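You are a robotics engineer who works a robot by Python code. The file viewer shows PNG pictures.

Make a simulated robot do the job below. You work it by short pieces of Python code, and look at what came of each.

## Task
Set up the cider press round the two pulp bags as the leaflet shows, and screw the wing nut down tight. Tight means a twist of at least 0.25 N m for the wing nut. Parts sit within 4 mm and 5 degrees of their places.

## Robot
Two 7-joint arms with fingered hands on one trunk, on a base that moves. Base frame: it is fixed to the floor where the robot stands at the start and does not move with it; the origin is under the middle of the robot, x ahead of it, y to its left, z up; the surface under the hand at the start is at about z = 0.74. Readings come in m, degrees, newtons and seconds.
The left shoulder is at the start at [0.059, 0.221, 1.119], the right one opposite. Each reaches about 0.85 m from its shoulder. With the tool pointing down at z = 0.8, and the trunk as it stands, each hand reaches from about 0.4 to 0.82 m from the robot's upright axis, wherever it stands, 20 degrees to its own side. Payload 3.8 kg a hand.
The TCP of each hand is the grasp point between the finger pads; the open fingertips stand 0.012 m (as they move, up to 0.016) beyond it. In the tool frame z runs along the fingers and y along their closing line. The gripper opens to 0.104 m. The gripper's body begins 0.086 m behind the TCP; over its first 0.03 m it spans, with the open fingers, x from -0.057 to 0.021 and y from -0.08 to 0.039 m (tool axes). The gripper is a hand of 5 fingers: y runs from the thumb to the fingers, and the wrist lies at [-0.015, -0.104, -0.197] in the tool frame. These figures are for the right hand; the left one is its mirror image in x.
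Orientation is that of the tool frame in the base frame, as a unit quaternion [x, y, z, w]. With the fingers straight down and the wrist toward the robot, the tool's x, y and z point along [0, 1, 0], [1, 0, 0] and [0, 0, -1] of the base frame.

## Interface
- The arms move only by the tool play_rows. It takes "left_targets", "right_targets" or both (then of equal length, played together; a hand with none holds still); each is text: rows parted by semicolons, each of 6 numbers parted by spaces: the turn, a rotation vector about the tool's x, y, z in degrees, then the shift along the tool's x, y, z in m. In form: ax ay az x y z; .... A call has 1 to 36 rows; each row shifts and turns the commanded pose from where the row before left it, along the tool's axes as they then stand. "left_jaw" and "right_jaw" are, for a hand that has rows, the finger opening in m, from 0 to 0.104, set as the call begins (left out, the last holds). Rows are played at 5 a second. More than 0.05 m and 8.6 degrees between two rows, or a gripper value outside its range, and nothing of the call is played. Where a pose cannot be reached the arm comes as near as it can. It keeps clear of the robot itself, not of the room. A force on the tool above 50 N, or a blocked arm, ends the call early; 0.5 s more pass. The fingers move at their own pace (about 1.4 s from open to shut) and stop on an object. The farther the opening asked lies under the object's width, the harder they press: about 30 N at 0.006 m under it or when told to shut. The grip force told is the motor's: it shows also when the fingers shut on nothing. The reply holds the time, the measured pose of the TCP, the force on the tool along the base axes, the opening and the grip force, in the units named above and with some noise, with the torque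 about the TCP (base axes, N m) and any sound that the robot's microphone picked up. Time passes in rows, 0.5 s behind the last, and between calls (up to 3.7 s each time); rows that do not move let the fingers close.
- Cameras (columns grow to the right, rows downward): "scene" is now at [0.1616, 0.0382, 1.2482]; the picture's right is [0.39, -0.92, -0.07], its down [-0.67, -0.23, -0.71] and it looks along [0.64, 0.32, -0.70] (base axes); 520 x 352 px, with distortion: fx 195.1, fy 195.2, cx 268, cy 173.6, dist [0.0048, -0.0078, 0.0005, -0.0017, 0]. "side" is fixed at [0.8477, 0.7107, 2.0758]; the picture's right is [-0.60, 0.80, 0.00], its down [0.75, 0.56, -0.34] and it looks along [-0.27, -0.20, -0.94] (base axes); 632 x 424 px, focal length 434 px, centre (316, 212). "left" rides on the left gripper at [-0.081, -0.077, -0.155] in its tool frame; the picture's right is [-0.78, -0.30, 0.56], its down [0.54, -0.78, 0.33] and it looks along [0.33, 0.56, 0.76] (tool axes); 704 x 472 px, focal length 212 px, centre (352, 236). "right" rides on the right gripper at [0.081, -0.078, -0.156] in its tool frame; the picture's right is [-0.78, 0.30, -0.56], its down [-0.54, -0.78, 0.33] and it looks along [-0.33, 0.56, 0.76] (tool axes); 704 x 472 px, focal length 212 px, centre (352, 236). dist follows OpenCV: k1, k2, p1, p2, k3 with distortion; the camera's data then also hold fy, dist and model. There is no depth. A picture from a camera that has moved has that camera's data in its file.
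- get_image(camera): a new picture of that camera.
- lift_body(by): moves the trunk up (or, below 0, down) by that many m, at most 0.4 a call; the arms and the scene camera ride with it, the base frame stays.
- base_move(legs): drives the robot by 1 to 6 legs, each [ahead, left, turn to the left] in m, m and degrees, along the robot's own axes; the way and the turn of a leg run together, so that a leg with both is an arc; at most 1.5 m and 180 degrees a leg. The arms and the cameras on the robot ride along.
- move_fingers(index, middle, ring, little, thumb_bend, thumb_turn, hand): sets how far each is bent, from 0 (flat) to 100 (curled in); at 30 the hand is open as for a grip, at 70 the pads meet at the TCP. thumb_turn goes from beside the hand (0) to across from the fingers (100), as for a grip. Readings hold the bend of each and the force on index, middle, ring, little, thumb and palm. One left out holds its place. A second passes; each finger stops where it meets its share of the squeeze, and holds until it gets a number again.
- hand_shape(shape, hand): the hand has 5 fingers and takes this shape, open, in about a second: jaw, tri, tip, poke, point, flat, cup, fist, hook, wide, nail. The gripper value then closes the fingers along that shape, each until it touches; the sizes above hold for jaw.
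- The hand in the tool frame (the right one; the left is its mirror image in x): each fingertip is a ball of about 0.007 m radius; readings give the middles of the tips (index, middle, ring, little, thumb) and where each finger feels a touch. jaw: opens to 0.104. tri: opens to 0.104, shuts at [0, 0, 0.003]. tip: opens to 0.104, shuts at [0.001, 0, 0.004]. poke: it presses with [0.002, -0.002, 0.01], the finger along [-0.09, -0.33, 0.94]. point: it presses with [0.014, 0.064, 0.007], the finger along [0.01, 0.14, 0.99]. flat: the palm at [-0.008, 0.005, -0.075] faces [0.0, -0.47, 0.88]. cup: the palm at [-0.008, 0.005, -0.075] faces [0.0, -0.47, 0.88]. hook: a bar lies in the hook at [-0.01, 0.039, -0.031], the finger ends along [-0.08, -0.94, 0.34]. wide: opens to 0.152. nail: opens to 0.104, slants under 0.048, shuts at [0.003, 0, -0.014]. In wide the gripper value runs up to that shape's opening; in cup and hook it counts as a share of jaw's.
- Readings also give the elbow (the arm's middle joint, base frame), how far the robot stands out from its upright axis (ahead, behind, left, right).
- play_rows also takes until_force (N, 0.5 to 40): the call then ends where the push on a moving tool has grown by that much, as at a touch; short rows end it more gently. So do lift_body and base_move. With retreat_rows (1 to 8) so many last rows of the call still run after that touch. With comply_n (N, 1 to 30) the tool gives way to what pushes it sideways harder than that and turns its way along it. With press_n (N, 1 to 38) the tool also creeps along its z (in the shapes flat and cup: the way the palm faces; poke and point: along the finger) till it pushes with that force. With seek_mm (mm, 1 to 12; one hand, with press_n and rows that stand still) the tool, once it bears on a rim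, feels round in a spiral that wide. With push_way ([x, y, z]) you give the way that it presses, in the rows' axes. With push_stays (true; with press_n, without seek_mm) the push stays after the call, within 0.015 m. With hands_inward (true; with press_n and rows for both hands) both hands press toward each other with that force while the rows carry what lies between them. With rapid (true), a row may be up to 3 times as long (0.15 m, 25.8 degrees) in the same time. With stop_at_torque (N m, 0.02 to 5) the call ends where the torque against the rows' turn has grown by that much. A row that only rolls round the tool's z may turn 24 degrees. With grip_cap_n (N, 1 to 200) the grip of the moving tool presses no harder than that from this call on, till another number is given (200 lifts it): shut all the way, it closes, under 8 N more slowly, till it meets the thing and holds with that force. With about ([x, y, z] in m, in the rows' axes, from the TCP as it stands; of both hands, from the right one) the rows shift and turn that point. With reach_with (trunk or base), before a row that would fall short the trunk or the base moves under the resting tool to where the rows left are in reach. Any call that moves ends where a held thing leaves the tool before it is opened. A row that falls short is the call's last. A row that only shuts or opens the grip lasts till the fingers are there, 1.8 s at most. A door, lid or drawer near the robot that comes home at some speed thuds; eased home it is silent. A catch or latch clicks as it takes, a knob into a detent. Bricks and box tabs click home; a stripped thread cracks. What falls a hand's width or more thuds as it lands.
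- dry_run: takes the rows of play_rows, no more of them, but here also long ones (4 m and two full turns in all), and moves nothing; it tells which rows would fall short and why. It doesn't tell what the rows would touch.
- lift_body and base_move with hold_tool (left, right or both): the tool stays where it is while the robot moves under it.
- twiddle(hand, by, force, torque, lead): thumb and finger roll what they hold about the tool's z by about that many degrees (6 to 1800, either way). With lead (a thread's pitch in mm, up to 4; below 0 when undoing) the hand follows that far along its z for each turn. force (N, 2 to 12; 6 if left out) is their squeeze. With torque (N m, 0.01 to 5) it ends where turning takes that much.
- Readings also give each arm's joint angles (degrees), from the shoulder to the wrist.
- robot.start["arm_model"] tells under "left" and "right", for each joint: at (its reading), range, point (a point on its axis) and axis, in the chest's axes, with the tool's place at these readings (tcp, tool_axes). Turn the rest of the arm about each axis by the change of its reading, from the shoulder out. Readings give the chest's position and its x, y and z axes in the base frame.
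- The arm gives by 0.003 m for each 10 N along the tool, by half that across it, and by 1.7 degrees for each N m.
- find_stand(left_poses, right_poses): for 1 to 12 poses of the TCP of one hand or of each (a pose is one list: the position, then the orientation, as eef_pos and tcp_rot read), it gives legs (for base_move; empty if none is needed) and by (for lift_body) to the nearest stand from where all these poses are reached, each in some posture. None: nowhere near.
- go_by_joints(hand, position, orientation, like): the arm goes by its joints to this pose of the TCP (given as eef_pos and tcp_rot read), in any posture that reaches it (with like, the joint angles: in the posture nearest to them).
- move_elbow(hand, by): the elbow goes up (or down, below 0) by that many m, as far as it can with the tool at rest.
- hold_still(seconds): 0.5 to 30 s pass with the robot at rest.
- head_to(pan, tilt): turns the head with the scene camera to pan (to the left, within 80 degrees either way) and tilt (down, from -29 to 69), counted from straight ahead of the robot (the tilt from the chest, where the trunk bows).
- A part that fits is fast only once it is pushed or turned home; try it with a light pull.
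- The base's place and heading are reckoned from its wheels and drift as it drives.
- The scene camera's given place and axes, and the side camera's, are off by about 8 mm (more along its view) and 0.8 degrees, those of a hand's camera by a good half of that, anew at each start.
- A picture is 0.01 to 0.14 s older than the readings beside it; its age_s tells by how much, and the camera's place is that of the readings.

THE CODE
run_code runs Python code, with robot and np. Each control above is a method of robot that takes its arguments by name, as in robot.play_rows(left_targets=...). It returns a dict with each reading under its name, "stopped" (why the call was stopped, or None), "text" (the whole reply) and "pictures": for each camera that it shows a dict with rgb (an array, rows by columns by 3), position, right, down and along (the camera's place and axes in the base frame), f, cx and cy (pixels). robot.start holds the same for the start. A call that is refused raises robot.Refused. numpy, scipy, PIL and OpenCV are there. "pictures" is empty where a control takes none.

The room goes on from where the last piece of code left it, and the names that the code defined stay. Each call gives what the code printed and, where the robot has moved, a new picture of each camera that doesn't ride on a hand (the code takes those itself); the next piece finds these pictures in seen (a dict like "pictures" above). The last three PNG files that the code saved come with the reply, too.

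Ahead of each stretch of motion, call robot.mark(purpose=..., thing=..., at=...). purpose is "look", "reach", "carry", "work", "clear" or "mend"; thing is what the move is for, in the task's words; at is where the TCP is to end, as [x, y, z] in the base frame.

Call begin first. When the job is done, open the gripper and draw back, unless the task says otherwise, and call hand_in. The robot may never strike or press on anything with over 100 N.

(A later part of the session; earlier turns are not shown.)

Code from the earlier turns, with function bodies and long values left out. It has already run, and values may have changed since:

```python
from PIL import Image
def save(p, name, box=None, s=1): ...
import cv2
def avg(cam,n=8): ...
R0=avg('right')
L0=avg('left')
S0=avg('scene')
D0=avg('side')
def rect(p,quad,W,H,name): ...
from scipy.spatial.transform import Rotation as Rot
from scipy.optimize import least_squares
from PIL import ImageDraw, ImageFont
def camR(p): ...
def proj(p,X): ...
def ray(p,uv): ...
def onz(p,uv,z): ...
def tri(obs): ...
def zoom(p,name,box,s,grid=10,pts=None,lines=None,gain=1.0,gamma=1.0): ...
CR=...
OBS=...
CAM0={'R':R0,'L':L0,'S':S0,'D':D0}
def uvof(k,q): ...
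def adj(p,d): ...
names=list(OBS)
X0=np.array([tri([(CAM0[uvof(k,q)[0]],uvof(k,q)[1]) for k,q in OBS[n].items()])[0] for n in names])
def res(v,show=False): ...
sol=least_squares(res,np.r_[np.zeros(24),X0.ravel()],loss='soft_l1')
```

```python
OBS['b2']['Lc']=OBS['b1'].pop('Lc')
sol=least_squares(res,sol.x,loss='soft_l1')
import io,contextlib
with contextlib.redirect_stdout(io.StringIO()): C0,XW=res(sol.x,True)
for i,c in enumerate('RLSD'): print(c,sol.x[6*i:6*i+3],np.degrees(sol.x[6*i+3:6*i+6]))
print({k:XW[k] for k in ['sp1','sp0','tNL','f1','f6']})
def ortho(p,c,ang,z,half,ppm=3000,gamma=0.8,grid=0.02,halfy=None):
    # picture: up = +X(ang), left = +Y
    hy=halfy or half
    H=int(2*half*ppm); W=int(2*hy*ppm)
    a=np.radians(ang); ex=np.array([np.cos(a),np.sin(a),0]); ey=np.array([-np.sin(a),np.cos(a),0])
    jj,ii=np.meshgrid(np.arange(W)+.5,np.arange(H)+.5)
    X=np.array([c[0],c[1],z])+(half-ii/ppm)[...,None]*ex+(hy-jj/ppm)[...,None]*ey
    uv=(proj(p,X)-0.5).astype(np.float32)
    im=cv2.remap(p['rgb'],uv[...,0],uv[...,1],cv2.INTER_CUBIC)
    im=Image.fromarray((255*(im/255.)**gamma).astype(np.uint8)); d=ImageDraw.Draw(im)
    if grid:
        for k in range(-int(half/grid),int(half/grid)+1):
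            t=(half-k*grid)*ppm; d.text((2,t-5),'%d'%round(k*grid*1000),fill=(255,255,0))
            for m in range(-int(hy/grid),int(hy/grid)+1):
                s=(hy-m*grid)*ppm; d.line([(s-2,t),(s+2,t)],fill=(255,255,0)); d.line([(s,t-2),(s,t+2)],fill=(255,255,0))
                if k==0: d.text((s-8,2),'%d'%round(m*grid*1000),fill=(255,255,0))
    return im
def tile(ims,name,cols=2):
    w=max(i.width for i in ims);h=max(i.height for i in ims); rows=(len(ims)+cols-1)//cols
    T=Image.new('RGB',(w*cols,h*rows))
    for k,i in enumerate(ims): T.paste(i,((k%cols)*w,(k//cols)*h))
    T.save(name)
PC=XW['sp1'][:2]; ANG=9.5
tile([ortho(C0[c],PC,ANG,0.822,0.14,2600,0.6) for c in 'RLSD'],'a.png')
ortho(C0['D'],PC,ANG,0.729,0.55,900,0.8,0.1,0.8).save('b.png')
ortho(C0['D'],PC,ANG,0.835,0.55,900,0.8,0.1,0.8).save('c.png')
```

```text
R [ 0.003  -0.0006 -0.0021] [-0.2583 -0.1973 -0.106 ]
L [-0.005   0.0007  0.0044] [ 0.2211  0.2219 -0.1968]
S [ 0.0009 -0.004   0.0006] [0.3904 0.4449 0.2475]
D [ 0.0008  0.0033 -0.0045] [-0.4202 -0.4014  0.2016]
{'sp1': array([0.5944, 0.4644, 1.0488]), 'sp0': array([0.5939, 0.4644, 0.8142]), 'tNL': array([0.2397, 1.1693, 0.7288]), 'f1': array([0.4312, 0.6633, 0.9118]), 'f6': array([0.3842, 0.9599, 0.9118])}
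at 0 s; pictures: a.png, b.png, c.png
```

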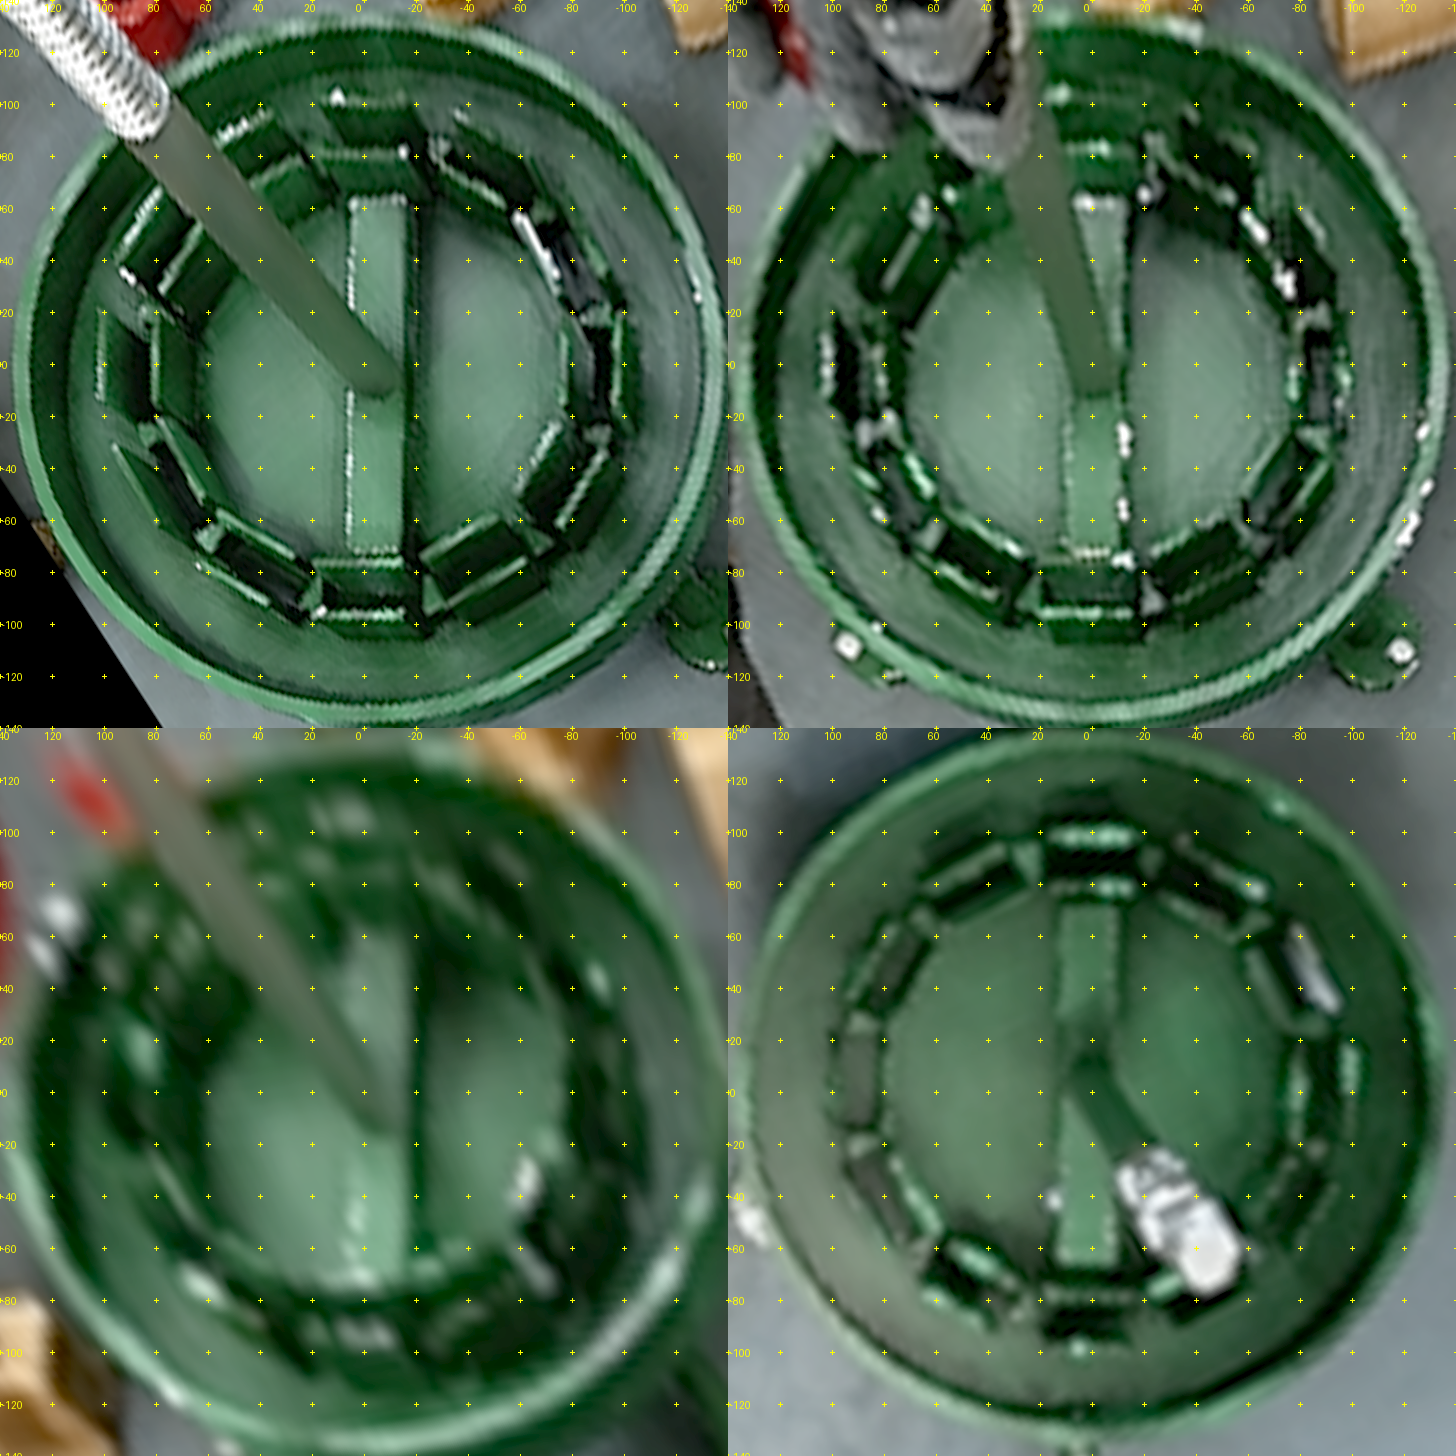

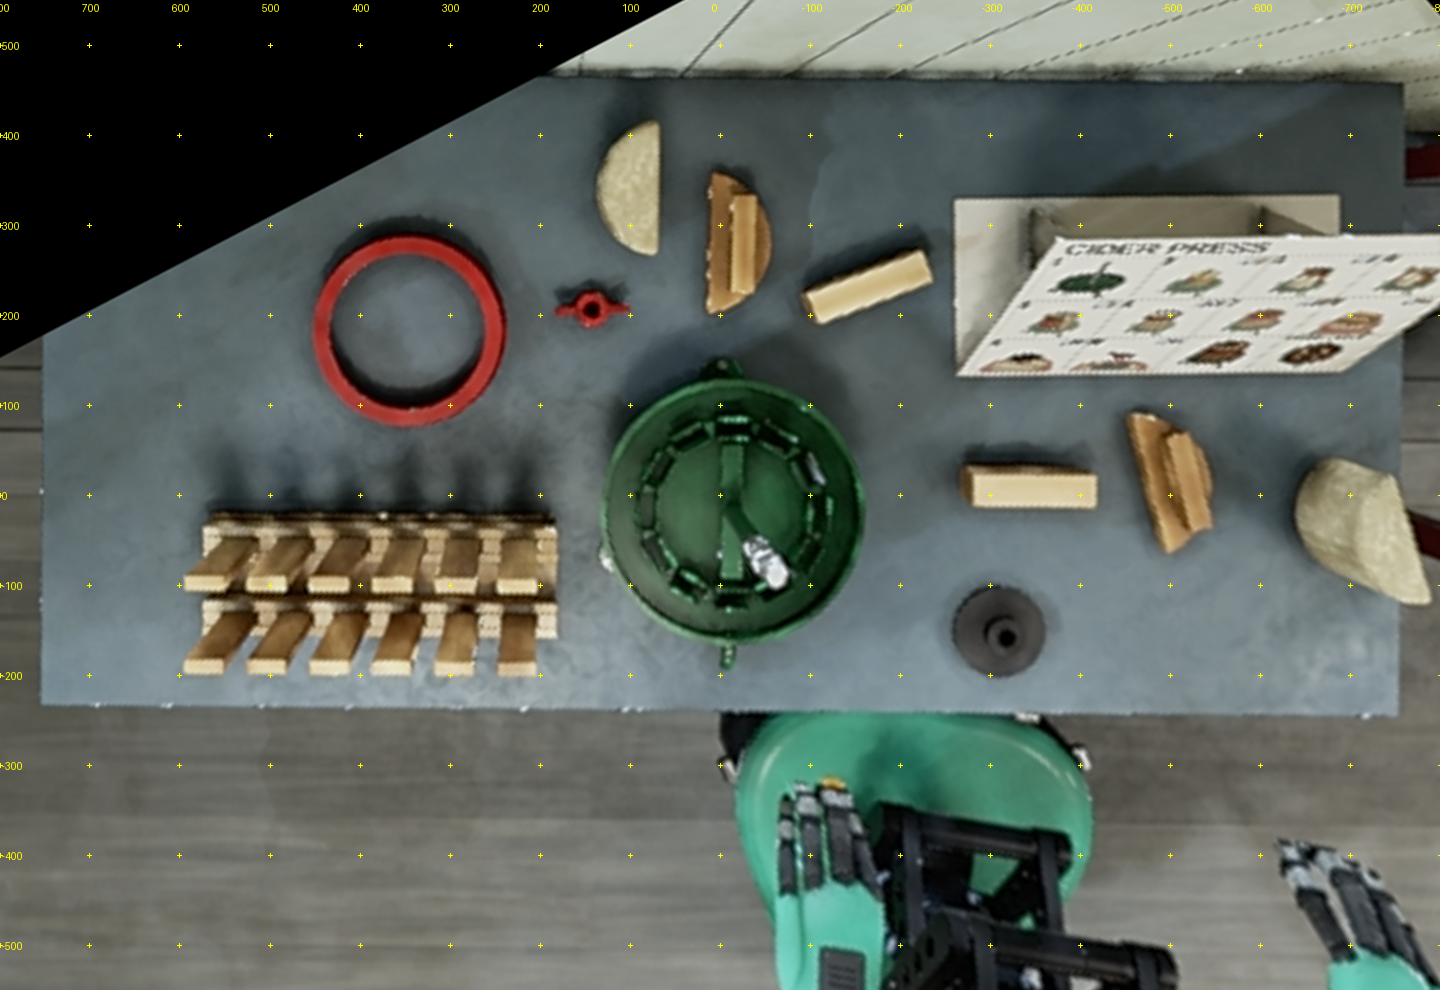

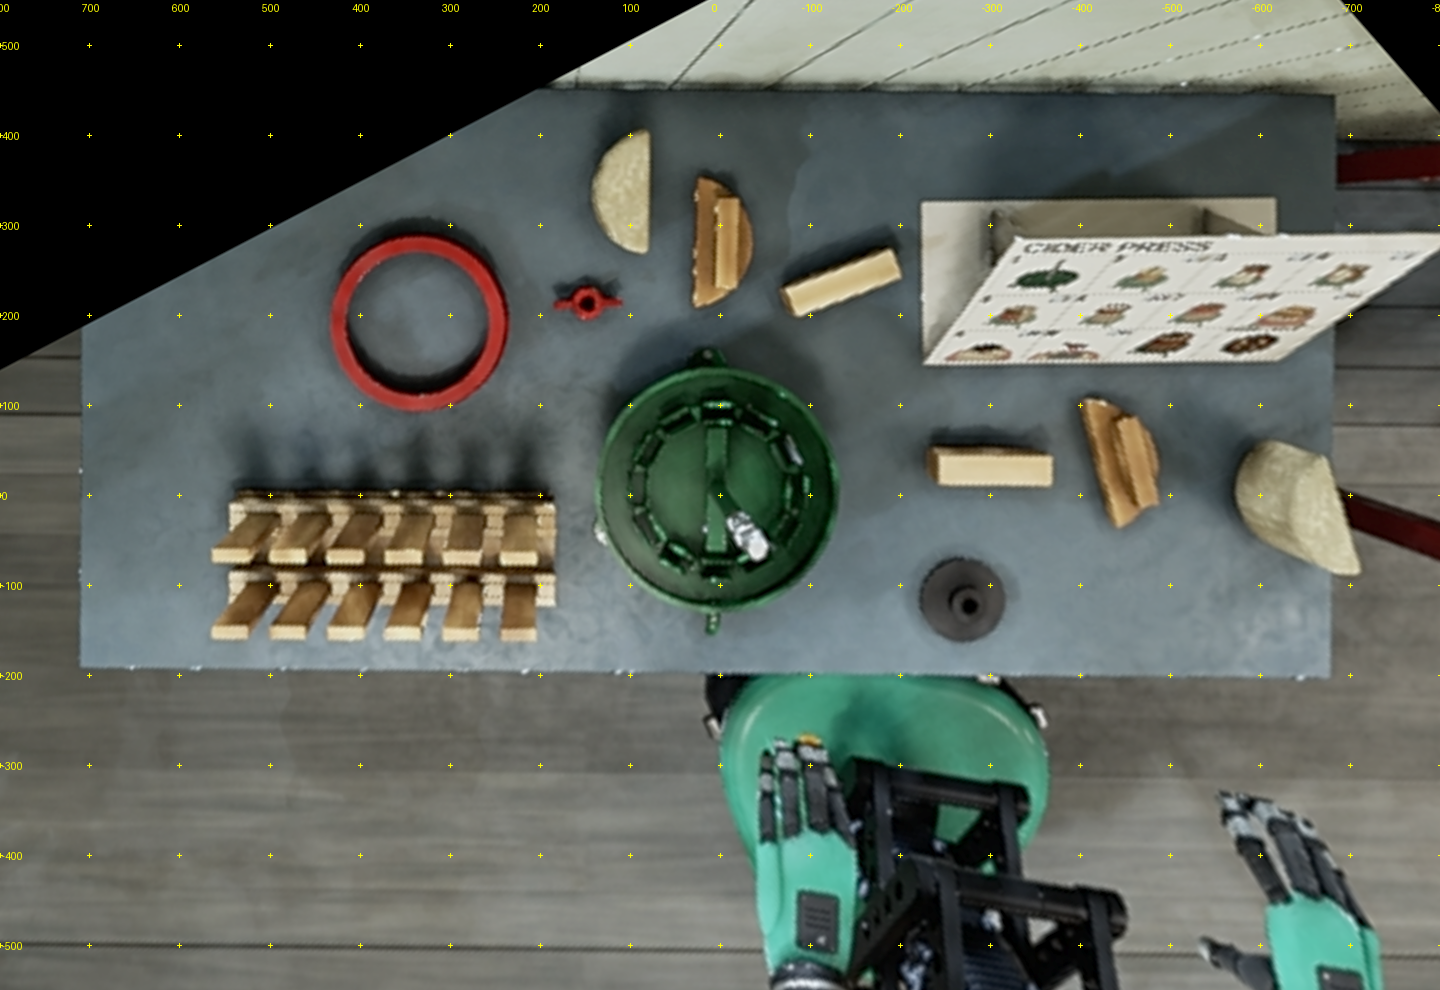

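```python
ANG=9.0
def Rz(a): return Rot.from_euler('z',a,degrees=True).as_matrix()
TO=np.array([PC[0],PC[1],0.])
def toT(X): return (np.asarray(X)-TO)@Rz(ANG)
def frT(X): return np.asarray(X,float)@Rz(ANG).T+TO
def T3(**o):
    X,e=tri([(C0[uvof(k,q)[0]],uvof(k,q)[1]) for k,q in o.items()]); return toT(X),e
def TZ(z,**o):
    return [toT(onz(C0[uvof(k,q)[0]],uvof(k,q)[1],z)) for k,q in o.items()]
print('Lbag near top',T3(Ra=(978,300),Da=(422,790)))
print('Lbag far top',T3(Ra=(1147,180),Da=(322,975),Sa=(1012,137)))
print('Lbag near bot',TZ(0.729,Ra=(997,512),Sa=(980,292)))
print('Lbag far bot',TZ(0.729,Ra=(1155,388)))
print('Rbag near top',T3(Sb=(1183,722),Db=(582,107)))
print('Rbag far top',T3(Sb=(1005,540),Db=(514,283),Rb=(1112,900)))
print('R plate cleat', T3(Lb=(741,433),Sb=(700,672),Db=(796,341),Rb=(809,940)), T3(Lb=(703,484),Sb=(658,678),Db=(830,346),Rb=(766,938)),T3(Lb=(449,464),Sb=(602,555),Db=(775,492),Rb=(766,757)),T3(Lb=(478,425),Sb=(638,553),Db=(744,486),Rb=(807,760)))
print('R plate corners',T3(Lb=(736,568),Sb=(620,735),Db=(880,336),Rb=(712,985)),T3(Lb=(372,533),Sb=(550,558),Db=(803,548),Rb=(712,720)))
print('L plate cleat',T3(Ra=(1158,627),La=(420,452)),T3(Ra=(1212,665),La=(455,420)),T3(Ra=(1325,548),La=(362,294)))
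print('L plate corner',T3(Ra=(1080,667),Da=(392,668)))
for n in XW: print(n,toT(XW[n]))
zoom(L0,'a.png',(520,260,704,472),5,20,gamma=0.6)
zoom(R0,'b.png',(50,340,290,472),5,20,gamma=0.6)
zoom(D0,'c.png',(170,0,480,190),4.5,20,gamma=0.6)
```

```text
Lbag near top (array([0.2718, 0.0843, 0.8327]), [array([-1.8, -0.5]), array([-1.2,  0.1])])
Lbag far top (array([0.4037, 0.0867, 0.8331]), [array([-1.1, -1.2]), array([ 0.2, -0.1]), array([0.6, 0.2])])
Lbag near bot [array([0.2766, 0.0859, 0.729 ]), array([0.2792, 0.0991, 0.729 ])]
Lbag far bot [array([0.4087, 0.0843, 0.729 ])]
Rbag near top (array([-0.0794, -0.7097,  0.8346]), [array([-0.3,  0. ]), array([-0.1, -0.1])])
Rbag far top (array([ 0.0456, -0.6707,  0.8344]), [array([ 0.4, -0.3]), array([-0.1,  0. ]), array([-0.4,  0.1])])
R plate cleat (array([-0.0202, -0.5251,  0.7692]), [array([0., 0.]), array([-0.2, -0. ]), array([-0.2, -0. ]), array([0. , 0.1])]) (array([-0.0276, -0.5021,  0.7681]), [array([ 0.8, -0. ]), array([-0.2, -0.1]), array([0.1, 0.2]), array([ 0.3, -0.1])]) (array([ 0.0741, -0.4757,  0.7686]), [array([-0.2,  0.7]), array([-0. ,  0.2]), array([ 0.1, -0.2]), array([ 0.5, -0.5])]) (array([ 0.0808, -0.4977,  0.7688]), [array([-0.4,  0.3]), array([-0.1, -0. ]), array([-0.5, -0.3]), array([-0.2,  0.1])])
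R plate corners (array([-0.0558, -0.4874,  0.7473]), [array([-1. ,  0.4]), array([ 0.7, -0.2]), array([0.4, 0. ]), array([-0. ,  0.3])]) (array([ 0.0939, -0.4484,  0.7453]), [array([-0.6,  0.6]), array([0.2, 0.1]), array([ 0.4, -0.2]), array([ 0.6, -0.2])])
L plate cleat (array([ 0.2362, -0.0008,  0.7559]), [array([0. , 1.6]), array([-1. , -0.5])]) (array([ 0.2327, -0.025 ,  0.7571]), [array([0. , 1.3]), array([-0.9, -0.5])]) (array([ 0.3278, -0.0307,  0.7739]), [array([-0., -0.]), array([0., 0.])])
L plate corner (array([0.2028, 0.0152, 0.7485]), [array([-0.3, -0. ]), array([-0.2,  0. ])])
disc [-0.1476 -0.3084  0.7581]
lfBL [ 0.1358 -0.2596  0.7354]
lfTL [ 0.2896 -0.2577  0.9968]
lfTR [ 0.2968 -0.6818  0.9968]
lfBR [ 0.1431 -0.6839  0.7354]
Anl [ 0.0002 -0.266   0.7746]
Afl [ 0.0338 -0.2651  0.7745]
Afr [ 0.0337 -0.3966  0.7746]
Anr [ 0.0014 -0.3964  0.7748]
Anl0 [ 0.0028 -0.2663  0.7289]
Anr0 [ 0.0021 -0.3969  0.7288]
Bfl [ 0.2239 -0.0857  0.7749]
Bnl [ 0.1936 -0.0975  0.7748]
Bfr [ 0.2741 -0.2081  0.7746]
Bnr [ 0.2429 -0.2189  0.7749]
tNL [-0.24    0.7517  0.7288]
f1 [-0.13    0.222   0.9118]
f2 [-0.1297  0.2818  0.9116]
f3 [-0.1297  0.3425  0.9117]
f4 [-0.1297  0.402   0.9116]
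f5 [-0.1298  0.4619  0.9117]
f6 [-0.1301  0.5223  0.9118]
b1 [-0.0504  0.2211  0.9116]
b2 [-0.0501  0.2811  0.9118]
b3 [-0.0489  0.3418  0.9117]
b4 [-0.0487  0.403   0.9117]
b5 [-0.0495  0.4621  0.9117]
b6 [-0.0493  0.5223  0.9117]
sp1 [0.     0.     1.0488]
sp0 [-0.0005  0.0001  0.8142]
nut [0.2062 0.1442 0.7531]
bolt [-0.0703 -0.1248  0.7369]
at 0 s; pictures: a.png, b.png, c.png
```

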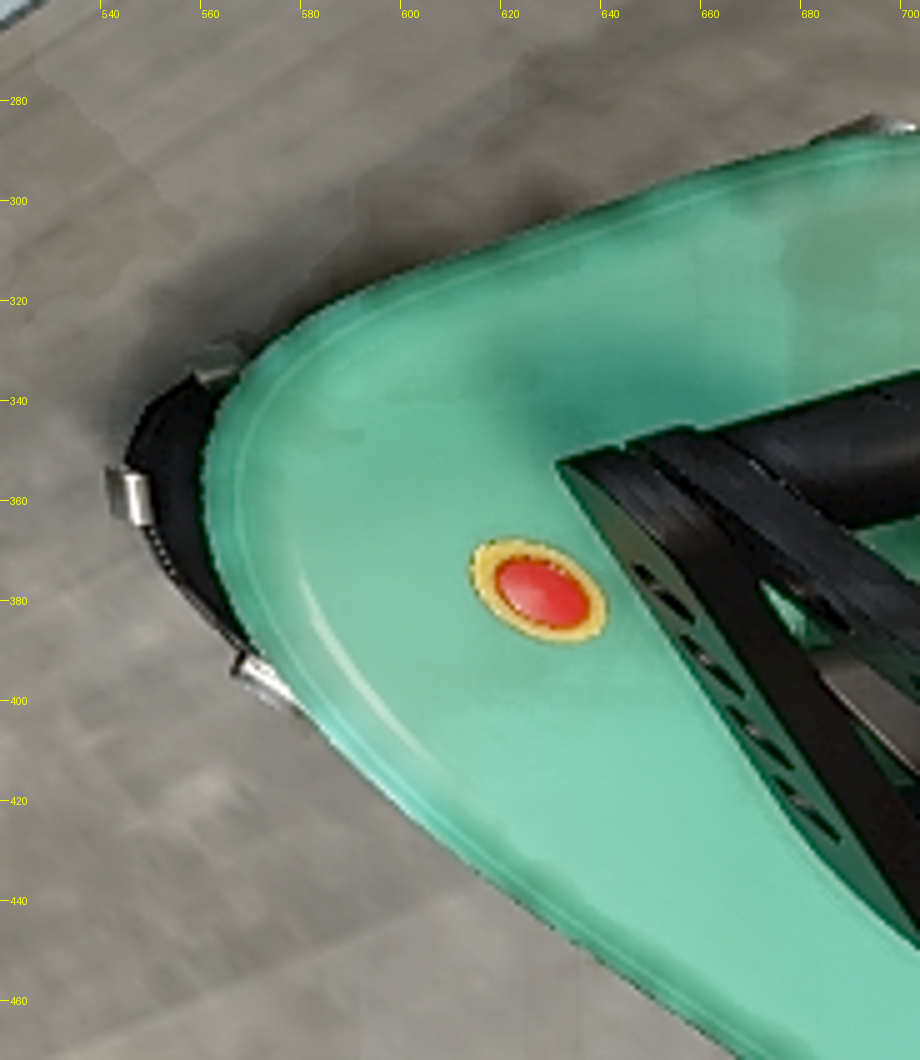

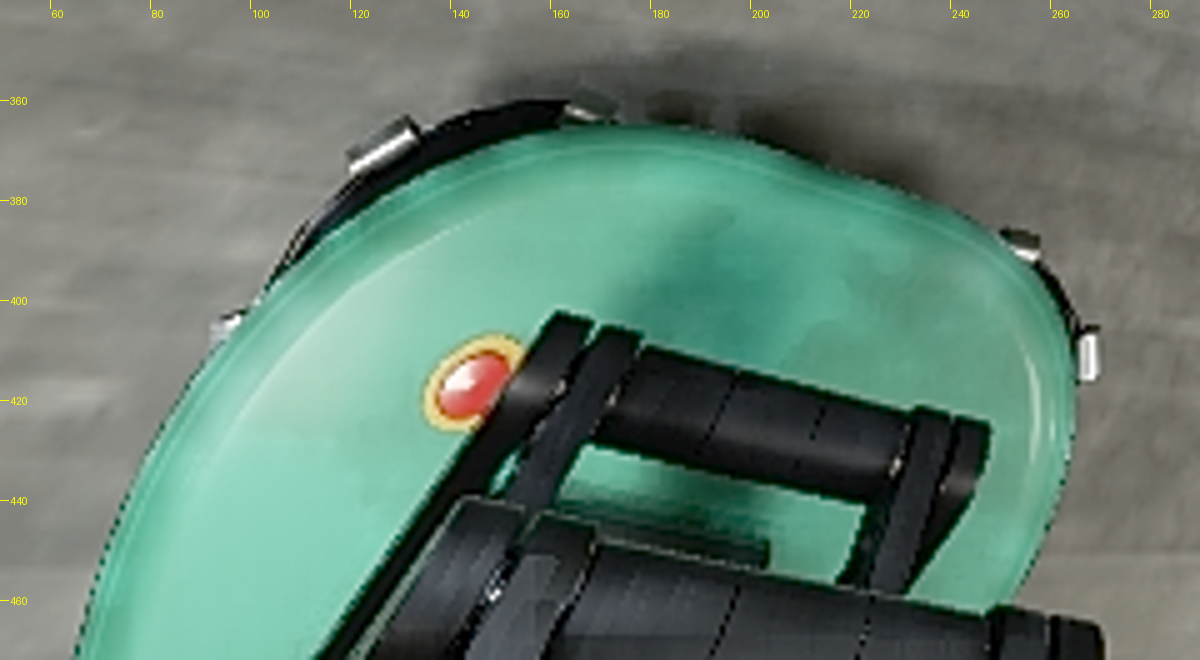

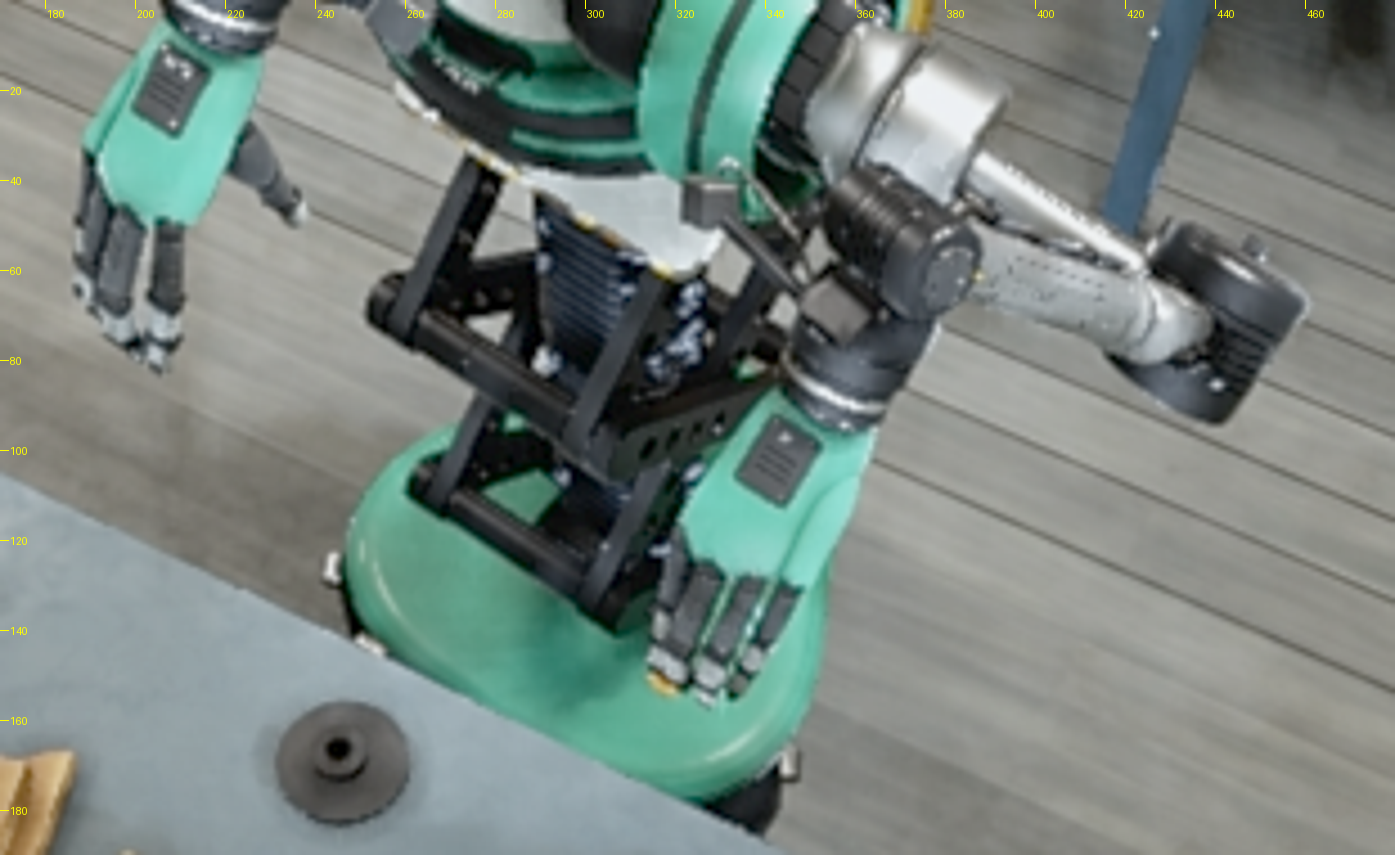

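```python
print(tri([(C0['R'],(143,439.4)),(C0['D'],(305.6,105.5))]), tri([(C0['R'],(270,464)),(C0['D'],(253.3,70.7))]))
print(tri([(C0['R'],(161,402)),(C0['D'],(307,140)),(C0['L'],(631,352))]))
AM=robot.start['arm_model']
def rodr(ax,t):
    K=np.array([[0,-ax[2],ax[1]],[ax[2],0,-ax[0]],[-ax[1],ax[0],0]]); return np.eye(3)+np.sin(t)*K+(1-np.cos(t))*K@K
ARM={}
for h in AM:
    m=AM[h]; U,_,Vt=np.linalg.svd(np.array(m['tool_axes']).T)
    ax=np.array(m['axis']); ax/=np.linalg.norm(ax,axis=1)[:,None]
    ARM[h]=dict(q0=np.radians(m['at']),lo=np.radians(m['range'])[:,0],hi=np.radians(m['range'])[:,1],pt=np.array(m['point']),ax=ax,p=np.array(m['tcp']),R=U@Vt)
def fk(h,q,chest=None):
    a=ARM[h]; R=np.eye(3); t=np.zeros(3)
    if chest is not None: t,R=np.array(chest[0]),np.array(chest[1])
    pts=[];axs=[]
    for i in range(7):
        pts.append(R@a['pt'][i]+t); axs.append(R@a['ax'][i])
        Ri=rodr(a['ax'][i],q[i]-a['q0'][i]); t=t+R@(a['pt'][i]-Ri@a['pt'][i]); R=R@Ri
    return R@a['p']+t,R@a['R'],np.array(pts),np.array(axs)
def ik(h,p,R,chest,q,it=60,center=0.05):
    a=ARM[h]; q=np.array(q,float); mid=(a['lo']+a['hi'])/2; hw=(a['hi']-a['lo'])/2
    for k in range(it):
        pp,RR,pts,axs=fk(h,q,chest)
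        e=np.r_[p-pp,0.25*Rot.from_matrix(R@RR.T).as_rotvec()]
        J=np.vstack([np.cross(axs,pp-pts).T,0.25*axs.T])
        Jp=J.T@np.linalg.inv(J@J.T+1e-4*np.eye(6))
        g=-((q-mid)/hw)**5*(center*4 if k<it-10 else 0)
        dq=Jp@e+(np.eye(7)-Jp@J)@g
        n=np.abs(dq).max()
        if n>0.3: dq*=0.3/n
        q=np.clip(q+dq,a['lo'],a['hi'])
    pp,RR,pts,axs=fk(h,q,chest)
    err=np.linalg.norm(np.r_[p-pp,0.25*Rot.from_matrix(R@RR.T).as_rotvec()])
    return q,err,np.degrees(np.minimum(q-a['lo'],a['hi']-q).min())
ST=robot.start
def chest_of(r): return np.array(r['chest position']),np.array(r['chest axes']).T
for h in ARM: print(fk(h,ARM[h]['q0'],chest_of(ST))[:3])
def toolR(phi,lean=0,leandir=180,pitch=0):
    # phi: heading of tool y; hand leans (wrist goes) by 'lean' toward heading leandir; pitch about tool x (+ = fingers swing toward +y)
    a=np.radians(phi); y=np.array([np.cos(a),np.sin(a),0]); z=np.array([0,0,-1.]); x=np.cross(y,z)
    M=np.array([x,y,z]).T@Rot.from_euler('x',-pitch,degrees=True).as_matrix()
    d=np.array([np.cos(np.radians(leandir)),np.sin(np.radians(leandir)),0])
    return Rot.from_rotvec(np.cross([0,0,1.],d)*np.radians(lean)).as_matrix()@M
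print(toolR(0,30,180), toolR(0,0,0,30))
def pose7(p,R): return [float(x) for x in np.r_[p,Rot.from_matrix(R).as_quat()]]
r=robot.find_stand(left_poses=[pose7(frT([0.31,0.11,0.81]),toolR(-90+9,35,189))]); print(r['text'])
r=robot.find_stand(right_poses=[pose7(frT([-0.04,-0.66,0.81]),toolR(-90+9))]); print(r['text'])
```

```text
(array([0.1618, 0.1289, 0.7007]), [array([-1. ,  0.9]), array([-0.4,  0.2])]) (array([ 0.1638, -0.121 ,  0.7101]), [array([-1.9,  1. ]), array([-1. , -0.1])])
(array([0.1634, 0.1291, 0.4441]), [array([-0.7,  0.1]), array([0.1, 0.3]), array([ 1.4, -0.3])])
(array([0.3772, 0.4022, 1.1124]), array([[ 0.0005,  1.    , -0.0001],
       [ 1.    , -0.0004,  0.0005],
       [ 0.0005, -0.0001, -1.    ]]), array([[0.0585, 0.1521, 1.1194],
       [0.0586, 0.2211, 1.1195],
       [0.0492, 0.3069, 1.1042],
       [0.0484, 0.5128, 1.0884],
       [0.1264, 0.5008, 1.1637],
       [0.2728, 0.4171, 1.3096],
       [0.3058, 0.4171, 1.2658]]))
(array([0.4218, 0.0818, 1.1783]), array([[-0.0006,  1.    , -0.0007],
       [ 1.    ,  0.0006,  0.0002],
       [ 0.0002, -0.0007, -1.    ]]), array([[ 0.0585, -0.152 ,  1.1195],
       [ 0.0585, -0.2211,  1.1195],
       [ 0.1299, -0.2382,  1.1673],
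       [ 0.2979, -0.2498,  1.2869],
       [ 0.3206, -0.1509,  1.3267],
       [ 0.3175,  0.0667,  1.3756],
       [ 0.3506,  0.0667,  1.3317]]))
[[ 0.     0.866  0.5  ]
 [ 1.     0.    -0.   ]
 [-0.     0.5   -0.866]] [[ 0.     0.866  0.5  ]
 [ 1.     0.     0.   ]
 [ 0.     0.5   -0.866]]
legs: [[0.15, 0.375, 0.0], [0.0, 0.0, -15.0]]
by: -0.1
legs: [[0.075, 0.0, 0.0]]
by: -0.1
at 0 s; pictures: scene, side
```

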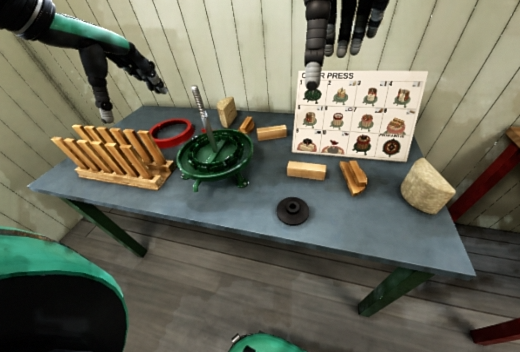

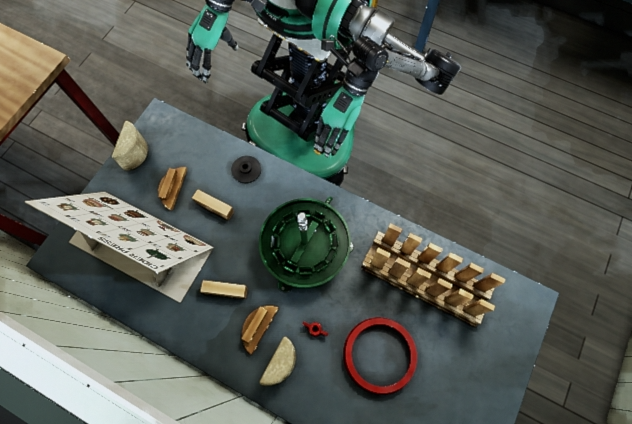

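```python
def pose_of(r,h): return np.array(r[h+'_eef_pos']),Rot.from_quat(r[h+'_tcp_rot']).as_matrix()
def plane_view(p,o,eu,ev,ur,vr,ppm=3000,gamma=0.6,grid=0.02):
    # right = eu, down = ev
    W=int((ur[1]-ur[0])*ppm);H=int((vr[1]-vr[0])*ppm)
    jj,ii=np.meshgrid(np.arange(W)+.5,np.arange(H)+.5)
    X=o+(ur[0]+jj/ppm)[...,None]*eu+(vr[0]+ii/ppm)[...,None]*ev
    uv=(proj(p,X)-0.5).astype(np.float32)
    bad=((X-p['position'])@p['along'])<0.01; uv[bad]=-10
    im=cv2.remap(p['rgb'],uv[...,0],uv[...,1],cv2.INTER_CUBIC)
    im=Image.fromarray((255*(im/255.)**gamma).astype(np.uint8)); d=ImageDraw.Draw(im)
    if grid:
        for k in range(int(np.ceil(vr[0]/grid)),int(np.floor(vr[1]/grid))+1):
            t=(k*grid-vr[0])*ppm; d.text((2,t-5),'%d'%round(k*grid*1000),fill=(255,255,0))
            for m in range(int(np.ceil(ur[0]/grid)),int(np.floor(ur[1]/grid))+1):
                s=(m*grid-ur[0])*ppm; d.line([(s-2,t),(s+2,t)],fill=(255,0,255)); d.line([(s,t-2),(s,t+2)],fill=(255,0,255))
                d.text((s-8,2),'%d'%round(m*grid*1000),fill=(255,255,0))
    return im
pl,Rl=pose_of(ST,'left'); pr,Rr=pose_of(ST,'right')
ims=[plane_view(C0['S'],pl,Rl[:,1],Rl[:,2],(-0.14,0.1),(-0.2,0.03)),plane_view(C0['L'],pl,Rl[:,1],Rl[:,2],(-0.14,0.1),(-0.2,0.03)),
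plane_view(C0['R'],pr,Rr[:,1],Rr[:,2],(-0.14,0.1),(-0.2,0.03)),plane_view(C0['D'],pr,Rr[:,1],Rr[:,2],(-0.14,0.1),(-0.2,0.03))]
tile(ims,'a.png')
zoom(S0,'b.png',(0,0,420,130),3.4,20,gamma=0.6)
```

```text
at 0 s; pictures: a.png, b.png
```

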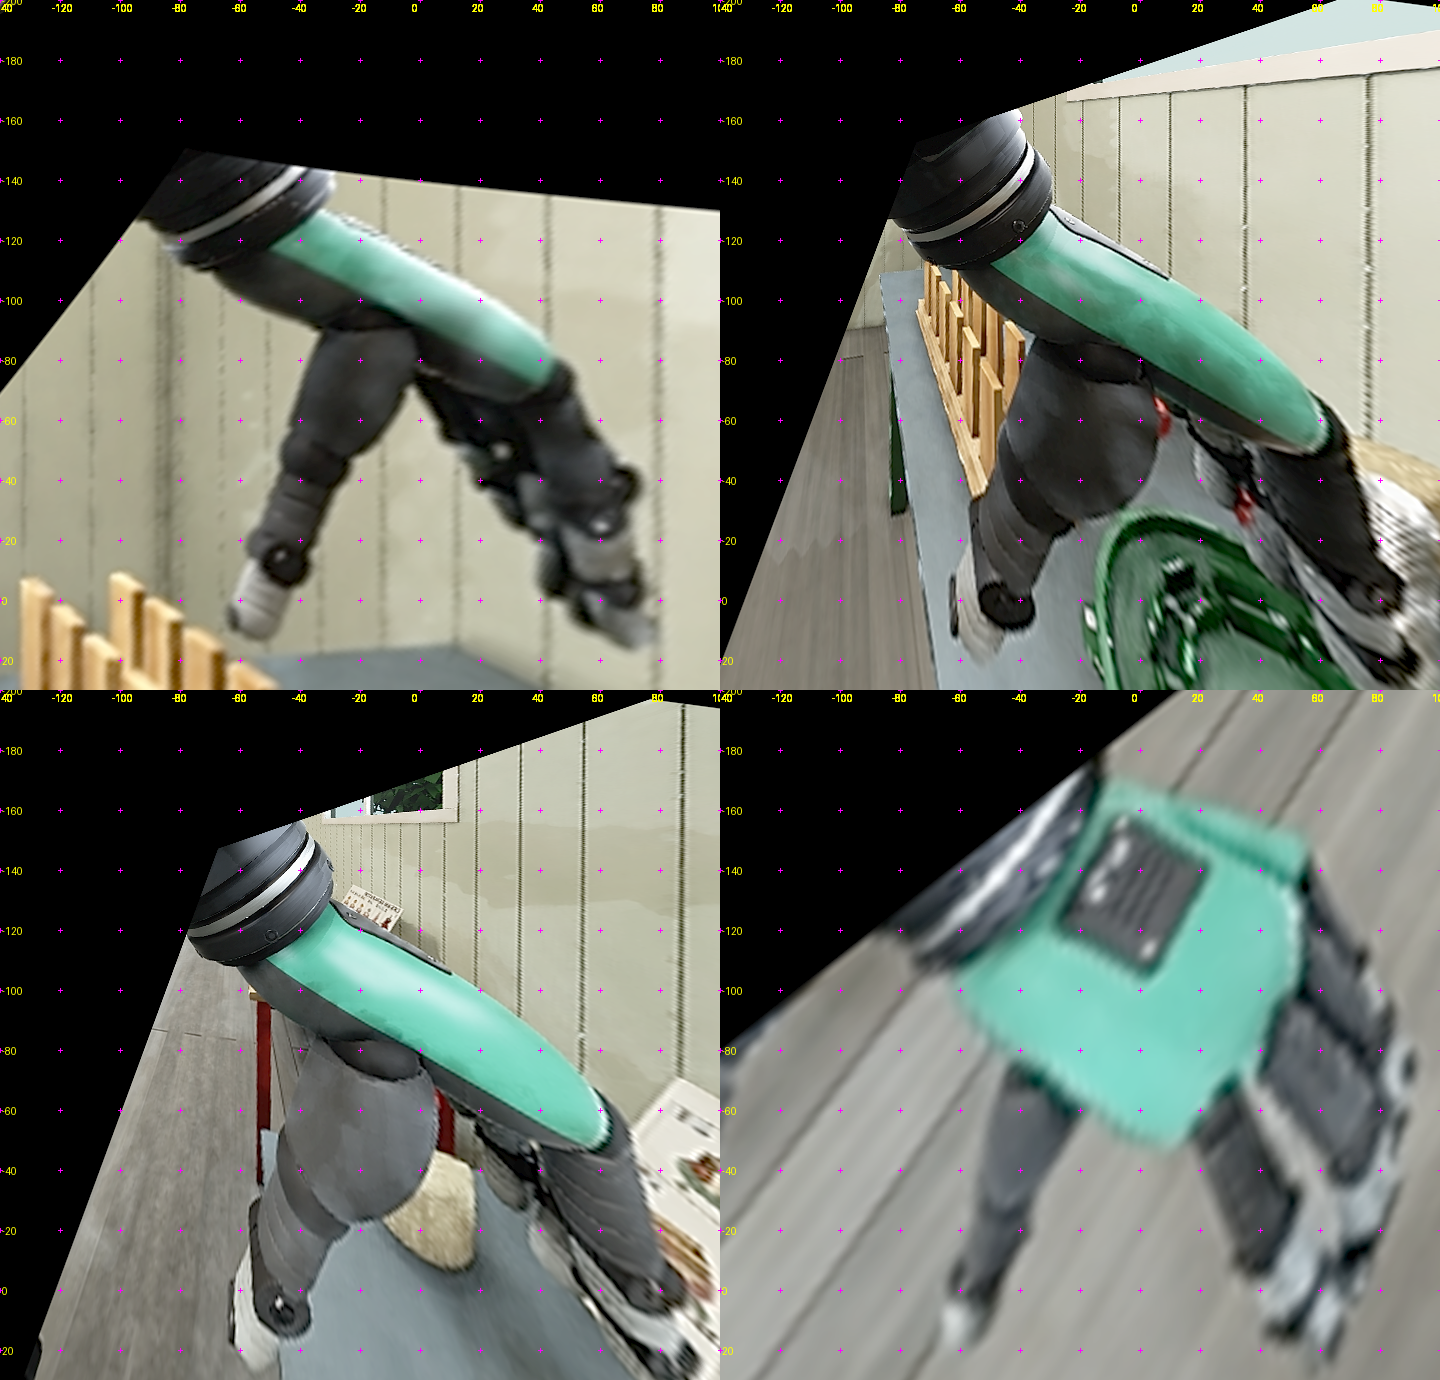

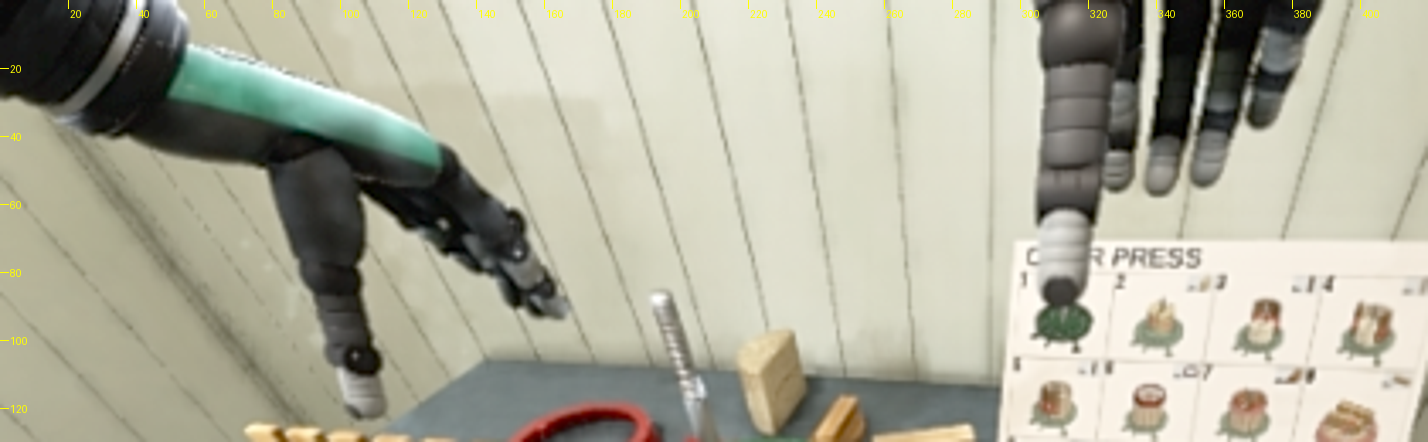

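```python
def rows_txt(rows): return '; '.join(' '.join('%.5f'%v for v in r) for r in rows)
def rel(p0,R0_,p1,R1):
    return np.r_[np.degrees(Rot.from_matrix(R0_.T@R1).as_rotvec()),R0_.T@(p1-p0)]
for x in [0.72,0.76,0.8,0.84,0.88,0.92,0.96]:
    p=np.array([x,0.221,0.77]); R=toolR(0)
    r=robot.find_stand(left_poses=[pose7(p,R)]); 
    d=robot.dry_run(left_targets=rows_txt([rel(pl,Rl,p,R)]))
    print(x,r['text'].replace('\n',' '),'|',d['text'])
```

```text
0.72 legs: [] by: -0.2 | every row is in reach
left fingertips at the last pose, as now bent (base frame): [[0.778, 0.215, 0.768], [0.779, 0.232, 0.767], [0.78, 0.249, 0.771], [0.777, 0.264, 0.79], [0.661, 0.221, 0.769]]
0.76 legs: [[0.075, 0.0, 0.0]] by: -0.1 | every row is in reach
left fingertips at the last pose, as now bent (base frame): [[0.818, 0.215, 0.768], [0.819, 0.232, 0.767], [0.82, 0.249, 0.771], [0.817, 0.264, 0.79], [0.701, 0.221, 0.769]]
0.8 legs: [[0.075, 0.0, 0.0]] by: -0.2 | left hand would fall short: row 1 (row 1: the arm is stretched; short by 0.036 m and 0.0 degrees; the last pose is in reach with the trunk moved by -0.15 m; with reach_with the robot looks for a place from which the rows are in reach)
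left fingertips at the last pose, as now bent (base frame): [[0.858, 0.214, 0.768], [0.859, 0.231, 0.767], [0.86, 0.248, 0.771], [0.857, 0.263, 0.79], [0.741, 0.221, 0.769]]
0.84 legs: [[0.15, 0.0, 0.0]] by: -0.1 | left hand would fall short: row 1 (row 1: the arm is stretched; short by 0.082 m and 0.0 degrees; the last pose is in reach with the trunk moved by -0.15 m; with reach_with the robot looks for a place from which the rows are in reach)
left fingertips at the last pose, as now bent (base frame): [[0.898, 0.214, 0.768], [0.899, 0.231, 0.767], [0.9, 0.248, 0.771], [0.897, 0.263, 0.79], [0.781, 0.221, 0.769]]
0.88 legs: [[0.15, 0.0, 0.0]] by: -0.2 | left hand would fall short: row 1 (row 1: the arm is stretched; short by 0.128 m and 0.0 degrees; no clear posture reaches the last pose from here; it does with the base 0.1 m ahead and 0.0 to the left and the trunk moved by -0.15; with reach_with the robot looks for a place from which the rows are in reach)
left fingertips at the last pose, as now bent (base frame): [[0.938, 0.214, 0.768], [0.939, 0.231, 0.767], [0.94, 0.248, 0.771], [0.937, 0.263, 0.79], [0.821, 0.221, 0.769]]
0.92 legs: [[0.225, 0.0, 0.0]] by: -0.1 | left hand would fall short: row 1 (row 1: the arm is stretched; short by 0.172 m and 0.0 degrees; no clear posture reaches the last pose from here; it does with the base 0.2 m ahead and 0.0 to the left; with reach_with the robot looks for a place from which the rows are in reach)
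left fingertips at the last pose, as now bent (base frame): [[0.978, 0.214, 0.768], [0.979, 0.231, 0.767], [0.98, 0.248, 0.771], [0.977, 0.263, 0.79], [0.861, 0.22, 0.769]]
0.96 legs: [[0.225, 0.0, 0.0], [0.0, 0.0, -15.0]] by: -0.1 | left hand would fall short: row 1 (row 1: the arm is stretched; short by 0.216 m and 0.0 degrees; no clear posture reaches the last pose from here; it does with the base 0.2 m ahead and 0.0 to the left and the trunk moved by -0.15; with reach_with the robot looks for a place from which the rows are in reach)
left fingertips at the last pose, as now bent (base frame): [[1.018, 0.214, 0.768], [1.019, 0.231, 0.767], [1.02, 0.248, 0.771], [1.017, 0.263, 0.79], [0.901, 0.22, 0.769]]
at 0 s; pictures: scene, side
```

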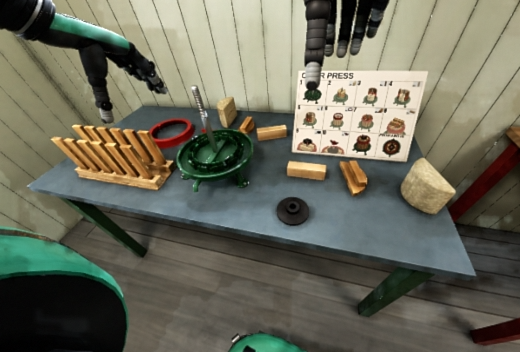

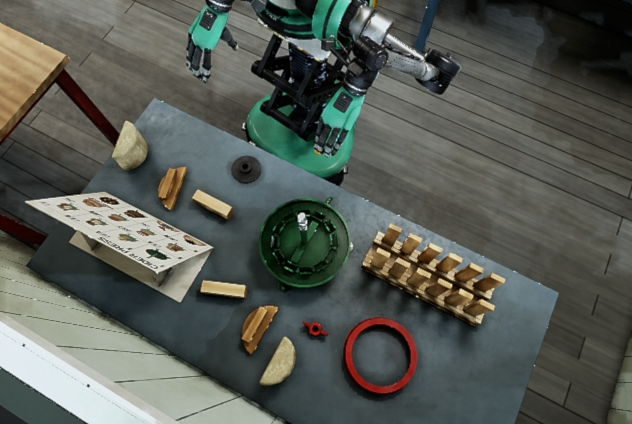

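```python
d=robot.dry_run(right_targets='0 0 40 0 0.1 0'); print(d['text']); print(d.keys())
tips=np.array(ST['right_fingertips']); Rn=Rr@Rot.from_euler('z',40,degrees=True).as_matrix()
print('before',pr+Rr@[0,0.1,0]+Rn@tips[0],'after',pr+Rn@[0,0.1,0]+Rn@tips[0])
# hand camera mounts (nominal and adjusted)
def mount(p,pose):
    P,R=pose; return R.T@(p['position']-P), camR(p)@R
MNT={'right':mount(C0['R'],(pr,Rr)),'left':mount(C0['L'],(pl,Rl))}
MN0={'right':mount(R0,(pr,Rr)),'left':mount(L0,(pl,Rl))}
print(MNT,MN0)
def vcam(h,P,R):
    t,M=MNT[h]; A=M@R.T
    return dict(position=P+R@t,right=A[0],down=A[1],along=A[2],f=211.9,cx=352.,cy=236.)
LF=np.array([XW[k] for k in ['lfTL','lfTR','lfBR','lfBL']])
for Pt,phi in [((0.02,-0.56,0.93),0),((0.0,-0.56,0.93),15),((0.03,-0.5,0.92),0),((0.02,-0.52,0.95),20),((0.04,-0.55,0.9),20),((0.0,-0.5,0.9),0)]:
  for pitch in (0,20):
    c=vcam('right',frT(Pt),toolR(phi+ANG,pitch=pitch)); print(Pt,phi,pitch,proj(c,LF).round().tolist(),proj(c,frT([-0.02,-0.67,0.834])).round())
```

```text
every row is in reach
right fingertips at the last pose, as now bent (base frame): [[0.571, 0.049, 1.175], [0.561, 0.035, 1.174], [0.55, 0.022, 1.178], [0.539, 0.012, 1.197], [0.477, 0.12, 1.176]]
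dict_keys(['stopped', 'text', 'every row is in reach', 'right fingertips at the last pose, as now bent (base frame)', 'pictures'])
before [0.5713 0.0489 1.1751] after [ 0.5479 -0.0154  1.1751]
{'right': (array([ 0.0807, -0.074 , -0.1543]), array([[-0.7738,  0.2955, -0.5603],
       [-0.5364, -0.7761,  0.3316],
       [-0.3369,  0.5572,  0.759 ]])), 'left': (array([-0.08  , -0.0816, -0.1596]), array([[-0.7716, -0.3034,  0.5591],
       [ 0.5412, -0.775 ,  0.3264],
       [ 0.3342,  0.5544,  0.7622]]))} {'right': (array([ 0.0813, -0.077 , -0.1564]), array([[-0.7758,  0.2988, -0.5558],
       [-0.5364, -0.7762,  0.3313],
       [-0.3324,  0.5552,  0.7624]])), 'left': (array([-0.0807, -0.0766, -0.1552]), array([[-0.7748, -0.2986,  0.5573],
       [ 0.5373, -0.7755,  0.3315],
       [ 0.3332,  0.5562,  0.7613]]))}
(0.02, -0.56, 0.93) 0 0 [[214.0, -176.0], [488.0, 150.0], [362.0, 271.0], [131.0, 129.0]] [365. 359.]
(0.02, -0.56, 0.93) 0 20 [[213.0, -33.0], [434.0, 181.0], [343.0, 306.0], [86.0, 172.0]] [369. 391.]
(0.0, -0.56, 0.93) 15 0 [[330.0, -72.0], [514.0, 187.0], [372.0, 285.0], [208.0, 121.0]] [359. 364.]
(0.0, -0.56, 0.93) 15 20 [[294.0, 36.0], [460.0, 208.0], [355.0, 320.0], [176.0, 169.0]] [363. 397.]
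(0.03, -0.5, 0.92) 0 0 [[274.0, -120.0], [516.0, 174.0], [385.0, 287.0], [170.0, 157.0]] [402. 384.]
(0.03, -0.5, 0.92) 0 20 [[257.0, 0.0], [459.0, 198.0], [369.0, 321.0], [132.0, 198.0]] [413. 414.]
(0.02, -0.52, 0.95) 20 0 [[356.0, -4.0], [520.0, 233.0], [374.0, 315.0], [231.0, 152.0]] [356. 405.]
(0.02, -0.52, 0.95) 20 20 [[317.0, 77.0], [475.0, 245.0], [362.0, 354.0], [198.0, 197.0]] [367. 455.]
(0.04, -0.55, 0.9) 20 0 [[356.0, -86.0], [550.0, 212.0], [376.0, 311.0], [210.0, 120.0]] [355. 420.]
(0.04, -0.55, 0.9) 20 20 [[314.0, 28.0], [493.0, 221.0], [366.0, 344.0], [180.0, 165.0]] [376. 460.]
(0.0, -0.5, 0.9) 0 0 [[297.0, -150.0], [527.0, 156.0], [394.0, 273.0], [185.0, 137.0]] [417. 361.]
(0.0, -0.5, 0.9) 0 20 [[273.0, -11.0], [463.0, 185.0], [375.0, 304.0], [152.0, 179.0]] [422. 381.]
at 0 s; pictures: scene, side
```

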